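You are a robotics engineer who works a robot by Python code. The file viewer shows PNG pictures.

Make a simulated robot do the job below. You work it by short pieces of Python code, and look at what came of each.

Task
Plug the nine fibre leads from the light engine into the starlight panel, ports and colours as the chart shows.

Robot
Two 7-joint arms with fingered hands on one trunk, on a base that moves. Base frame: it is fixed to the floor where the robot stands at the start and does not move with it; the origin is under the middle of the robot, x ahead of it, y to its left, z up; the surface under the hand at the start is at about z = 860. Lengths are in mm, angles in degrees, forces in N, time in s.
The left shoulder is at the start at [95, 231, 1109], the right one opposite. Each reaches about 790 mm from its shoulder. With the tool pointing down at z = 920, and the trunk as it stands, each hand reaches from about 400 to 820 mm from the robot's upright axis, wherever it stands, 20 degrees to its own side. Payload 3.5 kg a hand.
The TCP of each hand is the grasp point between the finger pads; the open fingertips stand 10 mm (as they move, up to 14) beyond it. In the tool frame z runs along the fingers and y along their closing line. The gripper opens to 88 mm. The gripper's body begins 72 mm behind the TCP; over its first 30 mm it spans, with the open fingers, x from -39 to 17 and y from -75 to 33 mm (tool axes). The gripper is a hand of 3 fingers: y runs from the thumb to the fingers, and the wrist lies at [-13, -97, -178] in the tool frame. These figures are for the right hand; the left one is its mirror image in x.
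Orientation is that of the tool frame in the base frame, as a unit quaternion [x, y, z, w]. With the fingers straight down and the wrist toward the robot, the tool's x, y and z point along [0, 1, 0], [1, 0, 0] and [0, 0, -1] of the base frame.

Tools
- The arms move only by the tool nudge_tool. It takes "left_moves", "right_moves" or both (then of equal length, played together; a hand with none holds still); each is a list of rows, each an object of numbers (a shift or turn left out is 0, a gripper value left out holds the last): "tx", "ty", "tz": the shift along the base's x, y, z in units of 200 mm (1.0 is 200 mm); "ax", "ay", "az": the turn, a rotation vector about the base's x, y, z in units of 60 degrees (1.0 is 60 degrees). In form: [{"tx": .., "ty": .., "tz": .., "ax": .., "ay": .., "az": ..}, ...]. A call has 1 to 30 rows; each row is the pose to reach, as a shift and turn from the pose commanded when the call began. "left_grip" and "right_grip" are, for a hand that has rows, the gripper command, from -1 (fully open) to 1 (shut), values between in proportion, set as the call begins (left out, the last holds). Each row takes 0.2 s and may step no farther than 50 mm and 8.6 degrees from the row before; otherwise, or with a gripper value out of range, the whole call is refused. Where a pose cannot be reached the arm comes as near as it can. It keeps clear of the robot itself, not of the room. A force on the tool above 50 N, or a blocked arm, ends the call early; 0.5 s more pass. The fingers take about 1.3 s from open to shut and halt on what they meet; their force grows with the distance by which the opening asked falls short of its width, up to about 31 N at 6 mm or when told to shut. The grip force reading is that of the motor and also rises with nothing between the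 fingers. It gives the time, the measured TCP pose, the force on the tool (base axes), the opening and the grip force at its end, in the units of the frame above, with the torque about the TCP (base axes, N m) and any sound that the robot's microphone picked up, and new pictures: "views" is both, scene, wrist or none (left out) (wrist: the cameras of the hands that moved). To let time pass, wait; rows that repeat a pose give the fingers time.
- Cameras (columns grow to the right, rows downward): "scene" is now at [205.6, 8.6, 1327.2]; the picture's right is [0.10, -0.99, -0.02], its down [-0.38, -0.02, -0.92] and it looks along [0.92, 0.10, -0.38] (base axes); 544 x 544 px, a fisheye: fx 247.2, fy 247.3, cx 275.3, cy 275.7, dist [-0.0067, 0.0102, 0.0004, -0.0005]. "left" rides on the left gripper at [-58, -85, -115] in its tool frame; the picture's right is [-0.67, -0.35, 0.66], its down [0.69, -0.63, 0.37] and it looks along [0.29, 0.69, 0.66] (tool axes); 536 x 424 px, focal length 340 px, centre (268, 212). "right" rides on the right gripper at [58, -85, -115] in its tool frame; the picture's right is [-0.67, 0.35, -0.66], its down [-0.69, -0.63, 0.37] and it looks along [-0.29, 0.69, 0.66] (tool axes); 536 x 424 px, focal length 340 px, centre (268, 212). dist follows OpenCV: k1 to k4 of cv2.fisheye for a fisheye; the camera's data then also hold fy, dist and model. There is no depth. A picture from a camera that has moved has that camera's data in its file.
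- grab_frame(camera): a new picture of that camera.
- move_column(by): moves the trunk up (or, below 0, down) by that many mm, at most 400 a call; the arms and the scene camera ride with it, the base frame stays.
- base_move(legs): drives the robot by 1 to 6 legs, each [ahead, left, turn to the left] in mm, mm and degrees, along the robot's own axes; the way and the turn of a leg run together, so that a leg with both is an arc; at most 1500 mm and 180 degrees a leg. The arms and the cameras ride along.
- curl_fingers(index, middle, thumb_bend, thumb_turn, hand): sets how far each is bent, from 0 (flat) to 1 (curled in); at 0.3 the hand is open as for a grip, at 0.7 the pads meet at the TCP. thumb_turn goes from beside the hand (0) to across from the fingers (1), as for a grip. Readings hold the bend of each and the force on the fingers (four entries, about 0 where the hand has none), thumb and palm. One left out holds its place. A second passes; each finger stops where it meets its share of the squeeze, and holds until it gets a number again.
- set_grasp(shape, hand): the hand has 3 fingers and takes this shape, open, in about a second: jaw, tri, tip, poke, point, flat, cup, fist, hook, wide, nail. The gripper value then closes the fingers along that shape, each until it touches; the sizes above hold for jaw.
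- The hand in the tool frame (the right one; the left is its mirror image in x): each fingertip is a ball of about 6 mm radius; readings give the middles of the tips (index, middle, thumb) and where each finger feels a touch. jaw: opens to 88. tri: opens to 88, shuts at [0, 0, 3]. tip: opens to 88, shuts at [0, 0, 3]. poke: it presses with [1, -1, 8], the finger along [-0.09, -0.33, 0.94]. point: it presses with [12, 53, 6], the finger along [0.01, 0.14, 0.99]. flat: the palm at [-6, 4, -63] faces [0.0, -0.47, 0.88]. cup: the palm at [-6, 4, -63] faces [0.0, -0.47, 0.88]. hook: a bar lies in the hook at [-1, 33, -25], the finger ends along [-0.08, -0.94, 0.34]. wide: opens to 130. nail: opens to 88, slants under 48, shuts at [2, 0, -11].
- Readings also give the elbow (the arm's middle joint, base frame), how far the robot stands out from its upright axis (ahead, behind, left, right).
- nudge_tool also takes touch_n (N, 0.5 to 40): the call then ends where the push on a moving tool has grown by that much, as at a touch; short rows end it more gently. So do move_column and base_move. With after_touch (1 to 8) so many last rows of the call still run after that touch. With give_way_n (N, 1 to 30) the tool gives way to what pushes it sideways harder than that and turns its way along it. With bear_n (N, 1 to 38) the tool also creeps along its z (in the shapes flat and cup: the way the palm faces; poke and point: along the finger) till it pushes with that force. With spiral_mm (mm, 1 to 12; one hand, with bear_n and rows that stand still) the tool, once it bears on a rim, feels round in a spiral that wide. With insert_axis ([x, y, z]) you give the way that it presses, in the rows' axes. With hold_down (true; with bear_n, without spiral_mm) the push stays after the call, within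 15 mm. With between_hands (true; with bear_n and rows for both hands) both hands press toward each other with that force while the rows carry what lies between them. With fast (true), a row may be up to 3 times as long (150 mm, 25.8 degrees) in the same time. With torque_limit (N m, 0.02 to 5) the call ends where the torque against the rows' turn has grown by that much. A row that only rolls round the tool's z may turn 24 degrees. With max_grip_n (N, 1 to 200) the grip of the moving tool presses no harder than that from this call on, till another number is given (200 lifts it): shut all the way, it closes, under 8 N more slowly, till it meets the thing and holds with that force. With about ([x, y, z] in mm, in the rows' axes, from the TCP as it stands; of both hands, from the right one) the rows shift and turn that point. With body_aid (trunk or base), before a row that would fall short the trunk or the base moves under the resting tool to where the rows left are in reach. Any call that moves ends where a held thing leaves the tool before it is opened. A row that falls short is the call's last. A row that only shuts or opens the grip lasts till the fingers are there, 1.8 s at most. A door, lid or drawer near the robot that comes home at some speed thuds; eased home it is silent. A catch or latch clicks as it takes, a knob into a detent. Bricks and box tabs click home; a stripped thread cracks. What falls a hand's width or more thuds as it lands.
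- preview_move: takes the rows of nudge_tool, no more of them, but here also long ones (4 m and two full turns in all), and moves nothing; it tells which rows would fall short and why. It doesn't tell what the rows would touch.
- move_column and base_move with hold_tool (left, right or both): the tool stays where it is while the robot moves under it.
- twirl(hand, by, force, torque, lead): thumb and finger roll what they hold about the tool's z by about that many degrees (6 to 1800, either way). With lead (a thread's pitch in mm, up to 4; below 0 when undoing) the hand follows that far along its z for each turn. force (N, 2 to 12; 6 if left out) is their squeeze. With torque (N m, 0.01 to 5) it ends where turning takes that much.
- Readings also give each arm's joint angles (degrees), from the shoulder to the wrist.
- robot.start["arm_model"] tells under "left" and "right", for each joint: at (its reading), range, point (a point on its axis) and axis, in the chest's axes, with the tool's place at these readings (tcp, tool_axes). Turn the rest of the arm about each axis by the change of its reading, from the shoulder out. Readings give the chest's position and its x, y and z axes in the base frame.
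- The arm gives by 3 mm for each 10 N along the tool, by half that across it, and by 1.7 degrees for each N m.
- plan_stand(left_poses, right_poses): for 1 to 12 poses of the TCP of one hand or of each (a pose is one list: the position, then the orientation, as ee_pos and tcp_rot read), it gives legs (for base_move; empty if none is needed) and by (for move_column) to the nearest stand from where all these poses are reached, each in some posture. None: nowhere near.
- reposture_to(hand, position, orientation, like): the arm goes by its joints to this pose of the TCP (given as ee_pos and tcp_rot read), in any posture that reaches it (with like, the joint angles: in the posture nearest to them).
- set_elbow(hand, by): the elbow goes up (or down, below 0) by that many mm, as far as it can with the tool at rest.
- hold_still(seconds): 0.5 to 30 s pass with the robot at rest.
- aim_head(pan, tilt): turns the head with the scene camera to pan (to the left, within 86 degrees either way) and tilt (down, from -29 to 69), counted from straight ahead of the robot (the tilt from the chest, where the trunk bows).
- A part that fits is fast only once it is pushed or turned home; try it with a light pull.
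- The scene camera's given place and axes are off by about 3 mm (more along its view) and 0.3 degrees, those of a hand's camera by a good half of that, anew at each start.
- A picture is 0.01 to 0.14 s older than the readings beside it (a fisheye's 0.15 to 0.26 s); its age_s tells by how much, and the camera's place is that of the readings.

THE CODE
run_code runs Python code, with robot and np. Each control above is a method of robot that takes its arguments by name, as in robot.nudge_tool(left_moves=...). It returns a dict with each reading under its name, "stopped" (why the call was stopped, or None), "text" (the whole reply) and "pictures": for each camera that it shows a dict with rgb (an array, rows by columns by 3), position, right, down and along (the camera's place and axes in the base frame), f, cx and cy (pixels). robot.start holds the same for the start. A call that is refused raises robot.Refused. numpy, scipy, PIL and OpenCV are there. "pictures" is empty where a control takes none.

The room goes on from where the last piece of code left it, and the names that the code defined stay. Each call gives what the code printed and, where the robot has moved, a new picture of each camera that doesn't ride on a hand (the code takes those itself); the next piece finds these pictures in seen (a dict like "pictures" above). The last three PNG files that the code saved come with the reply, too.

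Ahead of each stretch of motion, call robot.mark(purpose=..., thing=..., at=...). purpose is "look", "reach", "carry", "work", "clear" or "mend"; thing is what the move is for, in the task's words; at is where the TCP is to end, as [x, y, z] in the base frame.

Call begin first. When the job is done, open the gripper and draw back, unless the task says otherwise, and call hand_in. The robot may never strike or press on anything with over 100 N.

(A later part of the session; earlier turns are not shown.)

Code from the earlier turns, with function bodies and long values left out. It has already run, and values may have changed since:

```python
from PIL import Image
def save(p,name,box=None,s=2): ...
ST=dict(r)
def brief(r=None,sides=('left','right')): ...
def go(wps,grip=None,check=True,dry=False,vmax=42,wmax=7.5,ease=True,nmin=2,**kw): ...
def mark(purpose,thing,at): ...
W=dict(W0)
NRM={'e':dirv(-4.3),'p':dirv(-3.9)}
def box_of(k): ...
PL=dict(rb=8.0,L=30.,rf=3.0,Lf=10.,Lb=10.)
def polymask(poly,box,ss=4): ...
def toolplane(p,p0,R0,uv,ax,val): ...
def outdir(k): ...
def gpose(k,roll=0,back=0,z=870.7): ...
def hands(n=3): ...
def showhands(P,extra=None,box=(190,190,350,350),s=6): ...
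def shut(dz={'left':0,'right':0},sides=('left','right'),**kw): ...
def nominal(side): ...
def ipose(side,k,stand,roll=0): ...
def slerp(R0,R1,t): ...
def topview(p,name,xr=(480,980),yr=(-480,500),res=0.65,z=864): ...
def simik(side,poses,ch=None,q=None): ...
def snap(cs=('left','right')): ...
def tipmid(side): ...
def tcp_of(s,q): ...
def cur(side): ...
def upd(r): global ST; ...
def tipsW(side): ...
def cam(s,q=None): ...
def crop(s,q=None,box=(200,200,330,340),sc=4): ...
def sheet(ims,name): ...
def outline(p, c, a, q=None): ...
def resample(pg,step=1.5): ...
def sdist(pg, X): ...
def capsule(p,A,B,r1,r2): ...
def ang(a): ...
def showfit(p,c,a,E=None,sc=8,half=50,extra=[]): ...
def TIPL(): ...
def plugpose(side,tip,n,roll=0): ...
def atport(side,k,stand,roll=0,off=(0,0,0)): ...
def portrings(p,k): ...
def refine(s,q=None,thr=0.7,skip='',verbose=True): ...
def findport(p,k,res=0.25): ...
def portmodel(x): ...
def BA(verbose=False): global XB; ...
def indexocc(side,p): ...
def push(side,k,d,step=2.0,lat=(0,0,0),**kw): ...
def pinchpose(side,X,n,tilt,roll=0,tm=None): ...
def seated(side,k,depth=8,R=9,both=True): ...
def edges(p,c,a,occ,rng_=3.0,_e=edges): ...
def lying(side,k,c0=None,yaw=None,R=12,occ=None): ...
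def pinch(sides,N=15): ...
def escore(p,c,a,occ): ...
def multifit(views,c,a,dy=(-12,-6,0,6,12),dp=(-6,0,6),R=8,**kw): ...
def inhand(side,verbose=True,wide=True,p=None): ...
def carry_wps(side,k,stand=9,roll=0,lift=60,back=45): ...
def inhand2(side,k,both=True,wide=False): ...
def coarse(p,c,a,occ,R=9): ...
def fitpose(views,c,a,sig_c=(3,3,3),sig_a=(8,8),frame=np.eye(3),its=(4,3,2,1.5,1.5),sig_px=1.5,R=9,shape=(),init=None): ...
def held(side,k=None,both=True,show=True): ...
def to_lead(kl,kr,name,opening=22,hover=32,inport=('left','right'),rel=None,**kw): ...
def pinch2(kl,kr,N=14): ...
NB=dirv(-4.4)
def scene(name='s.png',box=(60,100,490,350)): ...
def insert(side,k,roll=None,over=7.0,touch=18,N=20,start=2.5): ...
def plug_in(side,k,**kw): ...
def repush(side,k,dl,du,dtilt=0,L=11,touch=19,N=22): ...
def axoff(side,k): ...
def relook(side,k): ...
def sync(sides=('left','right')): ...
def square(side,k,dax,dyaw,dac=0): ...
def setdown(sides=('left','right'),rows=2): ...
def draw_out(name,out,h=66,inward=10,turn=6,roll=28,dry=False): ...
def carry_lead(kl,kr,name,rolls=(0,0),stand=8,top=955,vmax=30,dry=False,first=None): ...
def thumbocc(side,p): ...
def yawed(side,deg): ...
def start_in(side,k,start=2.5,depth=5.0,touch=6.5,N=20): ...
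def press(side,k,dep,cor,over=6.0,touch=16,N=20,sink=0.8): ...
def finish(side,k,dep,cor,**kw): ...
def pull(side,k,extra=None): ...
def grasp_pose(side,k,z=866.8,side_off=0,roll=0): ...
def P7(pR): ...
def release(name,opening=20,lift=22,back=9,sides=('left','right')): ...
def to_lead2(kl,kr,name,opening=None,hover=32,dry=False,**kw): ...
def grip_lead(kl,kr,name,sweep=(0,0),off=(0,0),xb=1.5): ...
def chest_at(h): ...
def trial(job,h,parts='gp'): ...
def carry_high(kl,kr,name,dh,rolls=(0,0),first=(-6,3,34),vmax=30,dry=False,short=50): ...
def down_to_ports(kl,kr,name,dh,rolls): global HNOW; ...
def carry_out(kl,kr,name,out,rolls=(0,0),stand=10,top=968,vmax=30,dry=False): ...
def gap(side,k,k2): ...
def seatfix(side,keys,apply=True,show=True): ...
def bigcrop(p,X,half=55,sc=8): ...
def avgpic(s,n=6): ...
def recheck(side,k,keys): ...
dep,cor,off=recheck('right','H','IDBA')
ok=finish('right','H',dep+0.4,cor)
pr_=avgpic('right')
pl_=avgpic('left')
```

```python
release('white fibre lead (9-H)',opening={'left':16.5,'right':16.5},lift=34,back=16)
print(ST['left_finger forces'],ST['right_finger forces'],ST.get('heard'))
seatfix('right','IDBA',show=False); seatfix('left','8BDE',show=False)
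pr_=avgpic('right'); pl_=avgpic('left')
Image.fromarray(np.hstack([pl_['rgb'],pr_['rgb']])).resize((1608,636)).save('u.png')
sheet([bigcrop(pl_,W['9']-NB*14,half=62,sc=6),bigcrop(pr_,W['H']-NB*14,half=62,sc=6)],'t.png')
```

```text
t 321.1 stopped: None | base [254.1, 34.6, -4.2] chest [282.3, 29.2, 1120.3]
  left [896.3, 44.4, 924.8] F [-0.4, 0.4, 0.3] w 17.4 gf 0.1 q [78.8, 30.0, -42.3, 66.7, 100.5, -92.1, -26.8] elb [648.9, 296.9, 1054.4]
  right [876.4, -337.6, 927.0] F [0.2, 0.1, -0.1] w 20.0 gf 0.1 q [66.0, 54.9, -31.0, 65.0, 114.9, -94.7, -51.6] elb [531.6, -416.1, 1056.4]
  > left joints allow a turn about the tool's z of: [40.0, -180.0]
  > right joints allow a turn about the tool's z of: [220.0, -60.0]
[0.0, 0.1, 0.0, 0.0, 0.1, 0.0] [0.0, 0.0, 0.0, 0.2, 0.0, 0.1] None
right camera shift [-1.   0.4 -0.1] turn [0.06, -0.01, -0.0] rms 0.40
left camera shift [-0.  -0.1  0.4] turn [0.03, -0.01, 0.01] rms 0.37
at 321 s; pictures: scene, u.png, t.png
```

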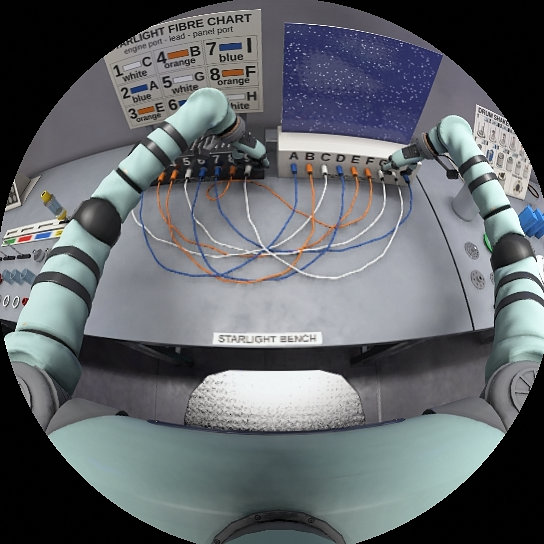

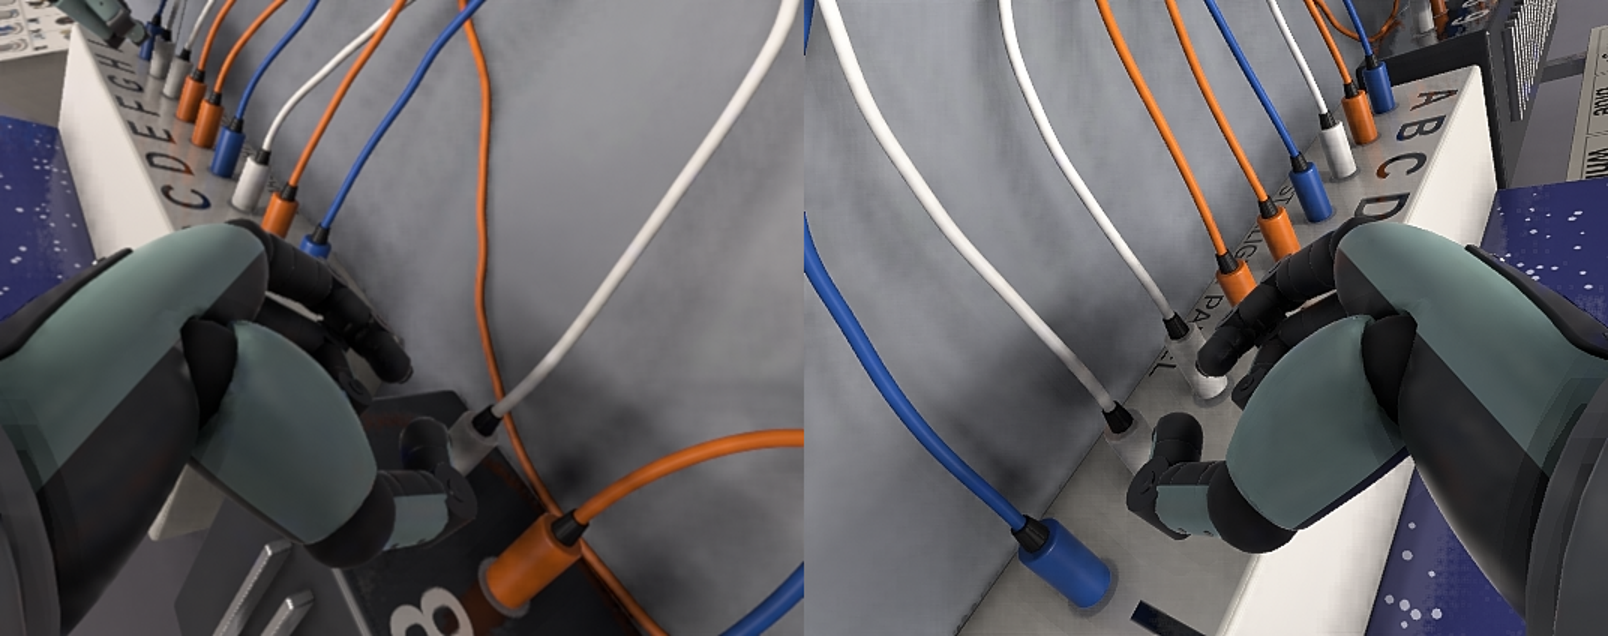

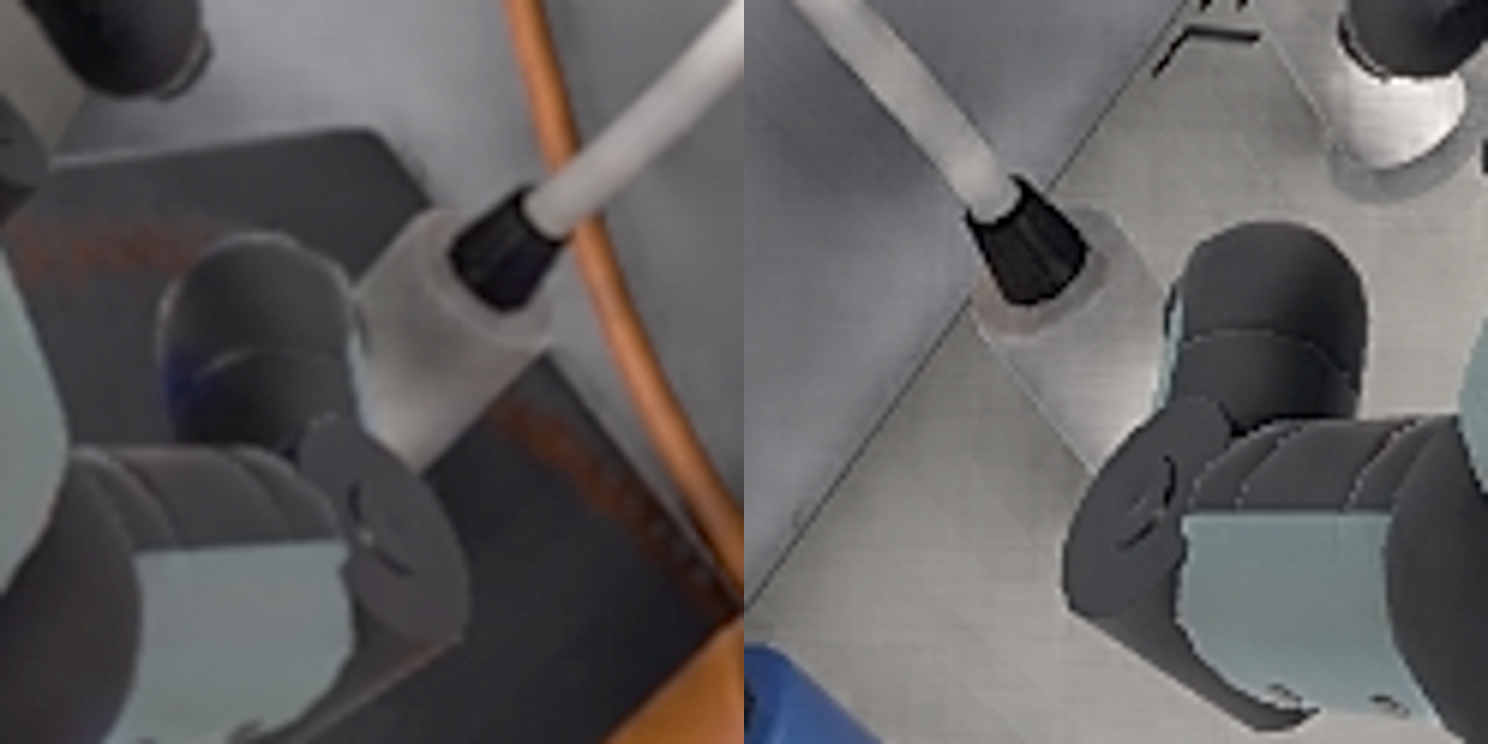

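```python
def audit(side,pc,ks,name,half=40,sc=4):
    ims=[]
    for k in ks:
        n=NRM[box_of(k)]; c0=W[k]-n*(PL['L']/2+0.5); fr=np.array([n,[-n[1],n[0],0],[0,0,1]]).T; Lf=PL['Lf']; PL['Lf']=0.5
        try:
            c,a,E,st=fitpose([(pc,thumbocc(side,pc))],c0,n,sig_c=(2,.5,.5),sig_a=(2.5,2.5),frame=fr,R=0)
            print('  ',k,'offset (ax,left,up)',fr.T@(c-c0),'ang',ang(a)-ang(n),'rms %.2f n %d'%(st['rms'],st['n']))
            ims.append(showfit(pc,c0,n,E[0],sc=sc,half=half,extra=portrings(pc,k)))
        except Exception as e: print(k,e)
        finally: PL['Lf']=Lf
    sheet(ims,name)
audit('right',pr_,'IHGFE','r.png',half=38); audit('right',pr_,'DCBA','u.png',half=24,sc=8); audit('left',pl_,'89FGH','l.png',half=38)
```

```text
I offset (ax,left,up) [ 0.1 -0.2  0.4] ang [-0.8  1.7] rms 0.32 n 148
   H offset (ax,left,up) [0.4 0.2 0.2] ang [-3.1 -1.9] rms 0.32 n 75
   G offset (ax,left,up) [-1.4  0.2  0.3] ang [-3.4  1.4] rms 0.38 n 95
   F offset (ax,left,up) [-0.3  0.2  0.2] ang [-0.5 -0.2] rms 0.28 n 85
   E offset (ax,left,up) [0.4 0.2 0.3] ang [-0.1 -0.1] rms 0.29 n 76
   D offset (ax,left,up) [ 1.  -0.2 -0.1] ang [0.4 1.2] rms 0.25 n 87
   C offset (ax,left,up) [-0.8  0.1  0.2] ang [-0.3  0.6] rms 0.26 n 77
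   B offset (ax,left,up) [ 0.3 -0.   0. ] ang [0.4 0.9] rms 0.28 n 75
   A offset (ax,left,up) [ 0.5 -0.  -0. ] ang [0.5 0.9] rms 0.39 n 72
   8 offset (ax,left,up) [-0.1 -0.1  0.2] ang [-0.4  2.5] rms 0.41 n 152
   9 offset (ax,left,up) [-0.3  1.  -0.4] ang [-2.7  1.7] rms 0.50 n 81
   F offset (ax,left,up) [ 0.4  0.1 -0.3] ang [-0.6  1.6] rms 0.23 n 66
   G offset (ax,left,up) [-0.8  0.1 -0.4] ang [-0.6  1.7] rms 0.55 n 58
   H offset (ax,left,up) [-0.7 -0.1  0.3] ang [ 0.1 -0. ] rms 0.45 n 59
at 321 s; pictures: r.png, u.png, l.png
```

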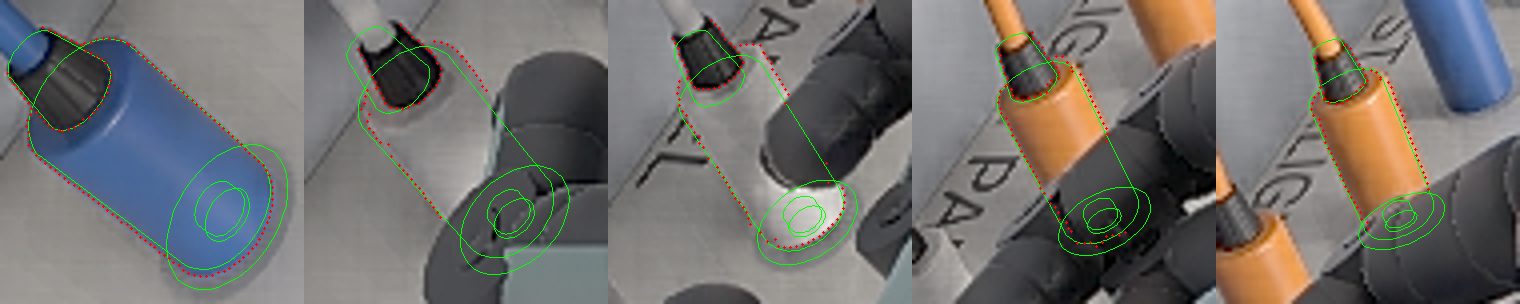

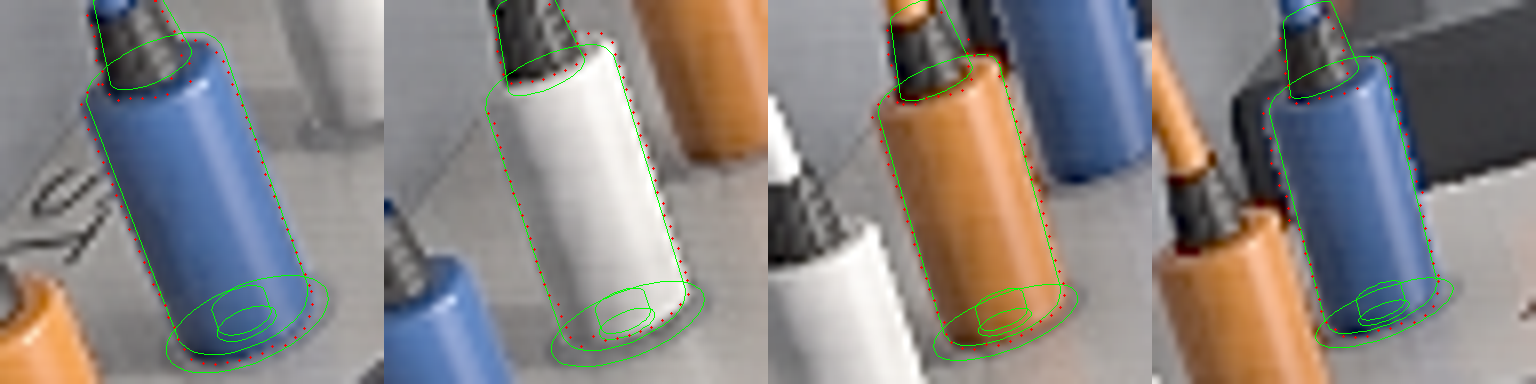

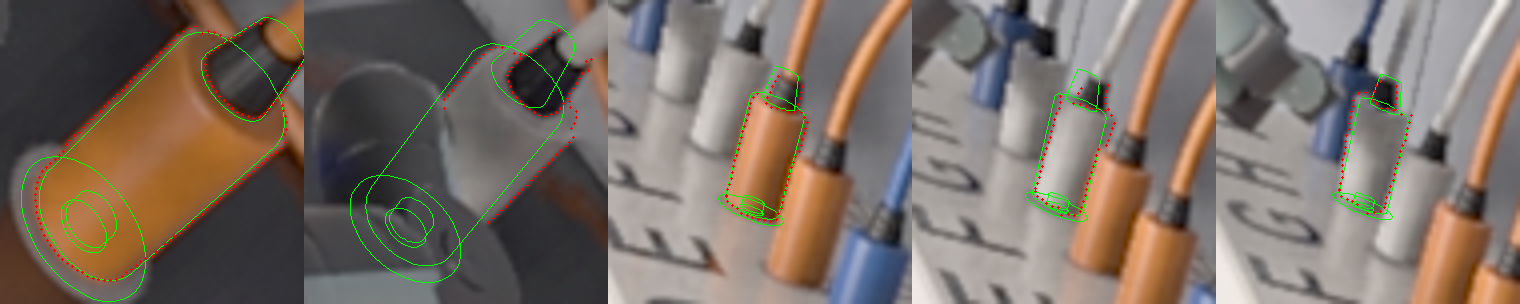

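```python
wp={}
for s,tgt in (('left',np.array([770,300,1005.])),('right',np.array([745,-335,1005.]))):
    p0,R0=cur(s); d=tgt-p0
    wp[s]=[(p0+d*[.32,.14,.5],R0),(tgt,R0)]
mark('clear','fibre leads',wp['left'][-1][0])
go(wp,grip=88,vmax=34); brief(); print(ST.get('heard'))
q=robot.grab_frame(camera='scene')['pictures']['scene']
q['rgb']=np.mean([robot.grab_frame(camera='scene')['pictures']['scene']['rgb'].astype(float) for _ in range(5)],0).astype(np.uint8)
save(q,'s.png',(100,0,450,310),4)
pl_=avgpic('left'); pr_=avgpic('right')
Image.fromarray(np.hstack([pl_['rgb'],pr_['rgb']])).resize((1608,636)).save('u.png')
```

```text
t 324.4 stopped: None | base [254.1, 34.5, -4.2] chest [281.2, 30.3, 1120.3]
  left [770.0, 299.4, 1006.7] F [0.2, -0.5, 0.8] w 79.8 gf 0.1 q [52.9, 77.8, -21.3, 105.9, 132.1, -99.0, -28.4] elb [512.6, 518.5, 1100.3]
  right [745.6, -333.7, 1005.1] F [-1.3, -0.1, -1.1] w 81.4 gf 0.0 q [52.5, 79.6, -22.7, 101.7, 129.0, -93.1, -34.6] elb [428.2, -492.5, 1107.7]
  > left joints allow a turn about the tool's z of: [210.0, -130.0]
  > right joints allow a turn about the tool's z of: [130.0, -210.0]
None
at 331 s; pictures: scene, s.png, u.png
```

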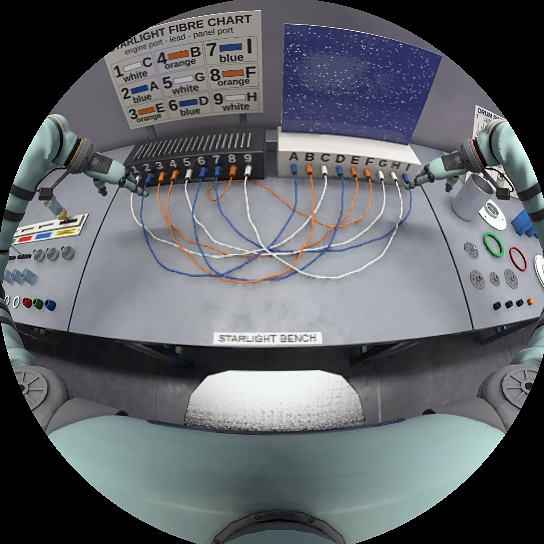

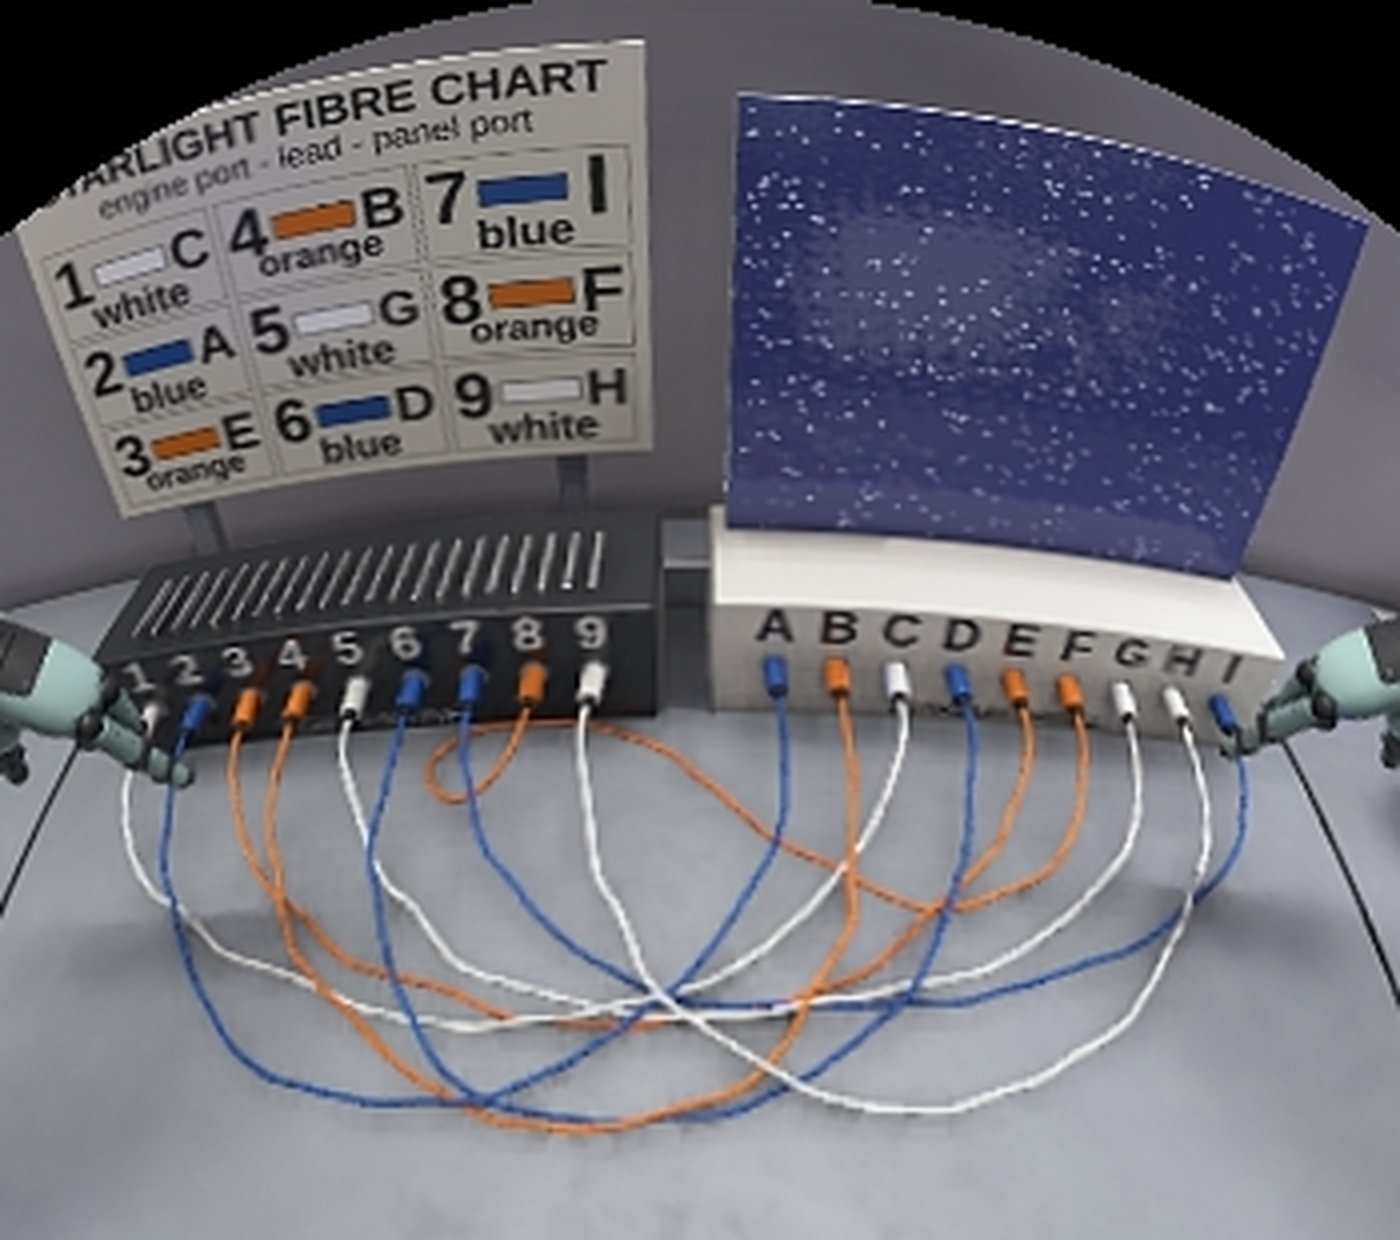

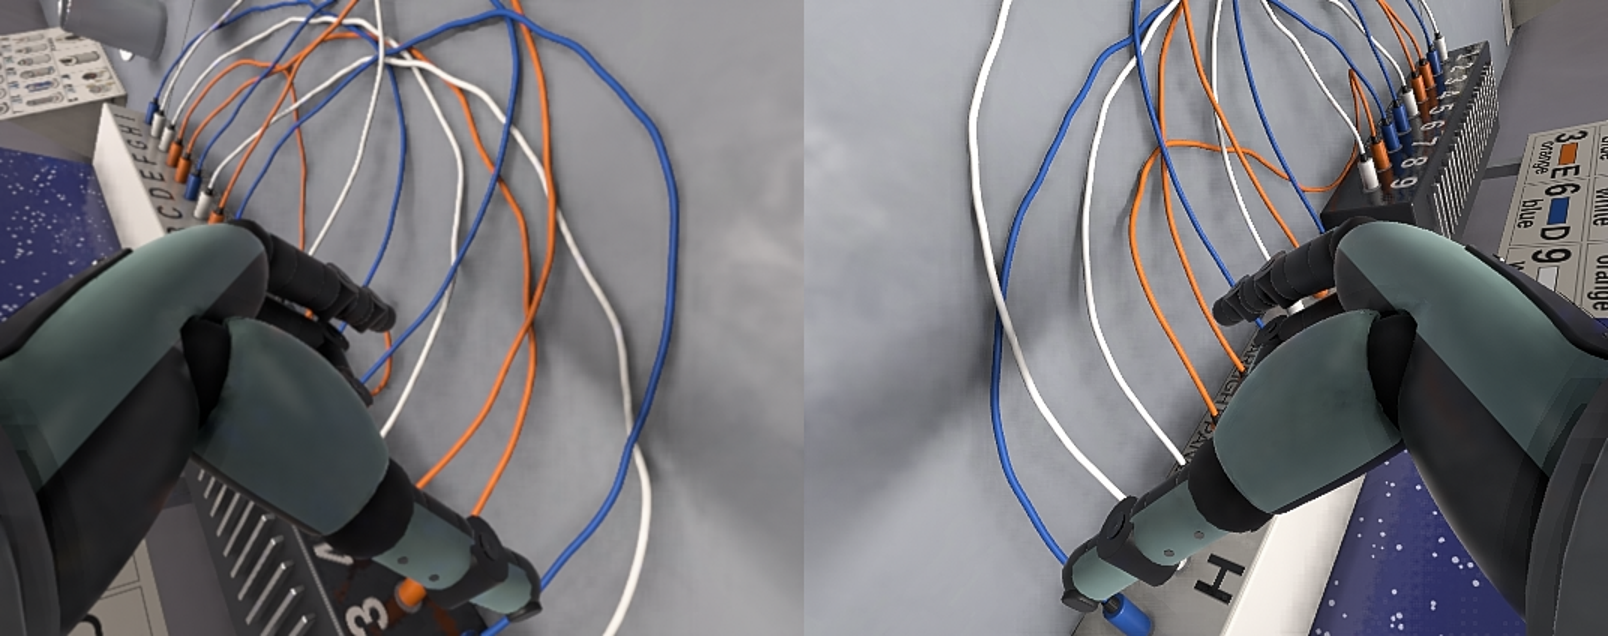

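```python
sheet([bigcrop(pr_,W['5']-NB*14,half=64,sc=6),bigcrop(pl_,W['F']-NB*14,half=48,sc=8)],'t.png')
for s,pc,ks in (('right',pr_,'123456789'),('left',pl_,'CDEFGHI')):
    audit(s,pc,ks,'z'+s[0]+'.png',half=14,sc=6)
print(tipsW('left'),tipsW('right'))
```

```text
1 offset (ax,left,up) [-0.8 -0.  -0.2] ang [0.1 0.8] rms 0.45 n 36
   2 offset (ax,left,up) [ 0.2 -0.  -0.1] ang [0.1 0.5] rms 0.64 n 35
   3 offset (ax,left,up) [ 0. -0. -0.] ang [0.1 0.3] rms 0.50 n 35
   4 offset (ax,left,up) [-0.2 -0.1 -0.2] ang [0.1 0.5] rms 0.34 n 38
   5 offset (ax,left,up) [-0.2 -0.  -0.1] ang [-0.3 -0.6] rms 0.47 n 37
   6 offset (ax,left,up) [-0.4 -0.1 -0.2] ang [0.1 0.5] rms 0.43 n 39
   7 offset (ax,left,up) [ 0.  -0.1 -0.2] ang [ 0.  -0.1] rms 0.45 n 40
   8 offset (ax,left,up) [ 0.3 -0.1 -0.1] ang [0.1 0.4] rms 0.43 n 42
   9 offset (ax,left,up) [-1.1  0.  -0.1] ang [-0.2  0.2] rms 0.35 n 43
   C offset (ax,left,up) [-0.7  0.1 -0.3] ang [-0.   0.1] rms 0.53 n 38
   D offset (ax,left,up) [-0.2  0.1 -0.2] ang [ 0.1 -0.2] rms 0.38 n 38
   E offset (ax,left,up) [-0.3  0.  -0.1] ang [ 0.1 -0.1] rms 0.24 n 38
   F offset (ax,left,up) [-0.3  0.1 -0.3] ang [-0.1  0.7] rms 0.36 n 37
   G offset (ax,left,up) [-0.8  0.  -0.1] ang [ 0.3 -0.5] rms 0.62 n 34
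   H offset (ax,left,up) [-0.9 -0.  -0. ] ang [ 0.3 -0.5] rms 0.34 n 34
   I offset (ax,left,up) [-0.2  0.  -0.1] ang [-0.2  0.6] rms 0.63 n 32
[[ 767.1  253.6  995. ]
 [ 764.3  295.2 1047.2]
 [ 774.2  350.2 1016.8]] [[ 753.1 -286.2  993.6]
 [ 739.6 -328.1 1044.9]
 [ 739.3 -382.5 1013.6]]
at 331 s; pictures: t.png, zr.png, zl.png
```

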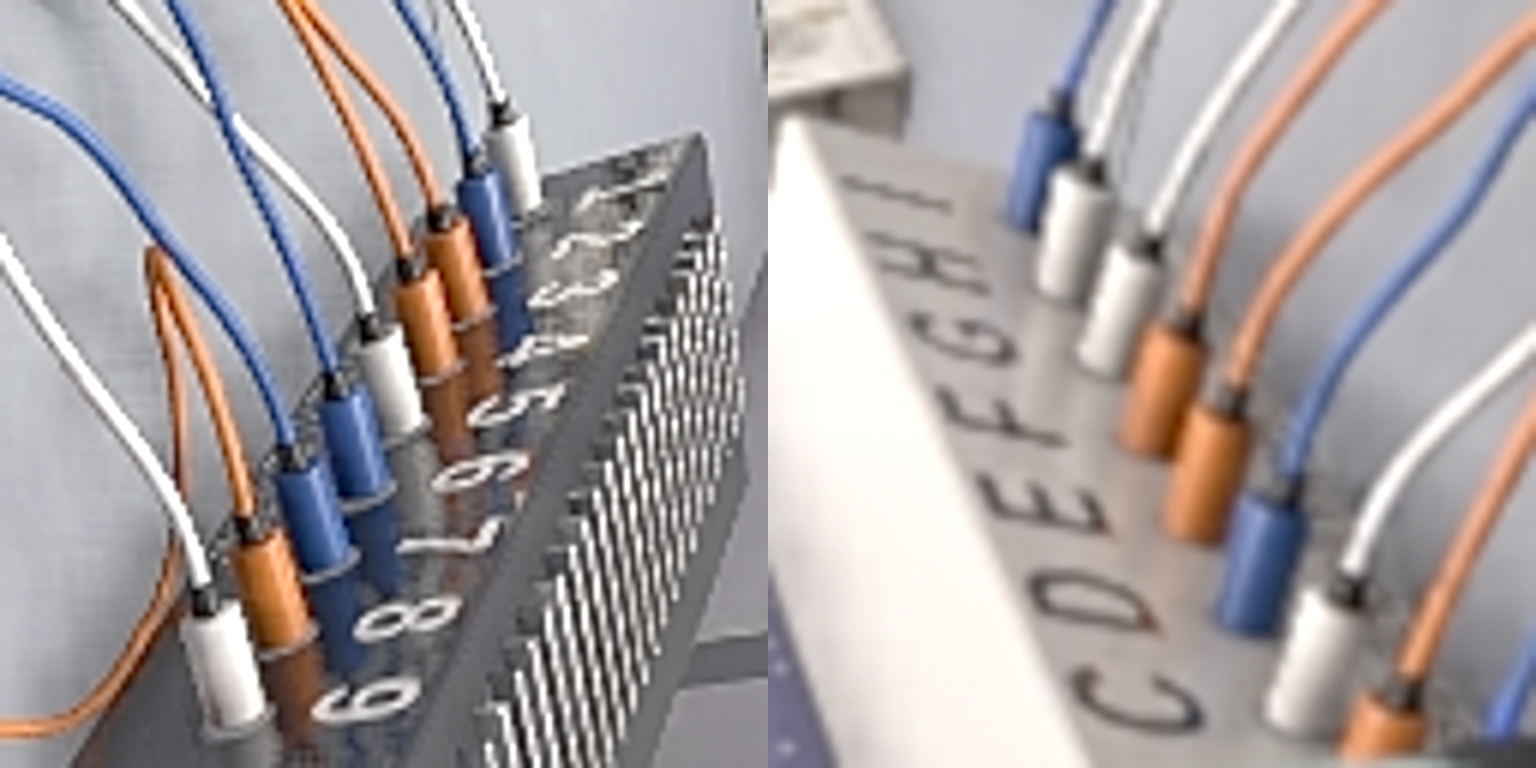

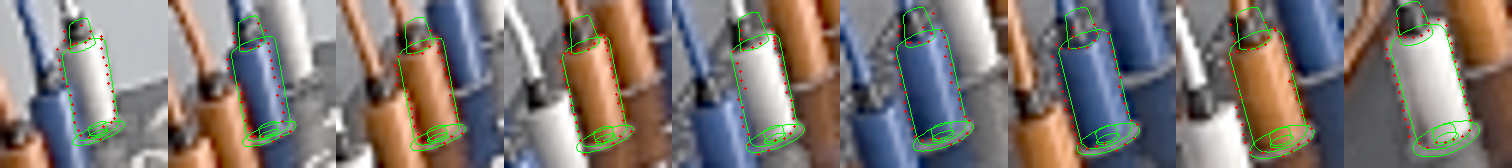

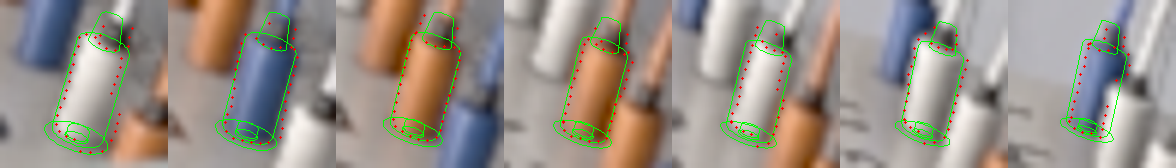

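Request:
hand_in()

```text
Handed in.
```

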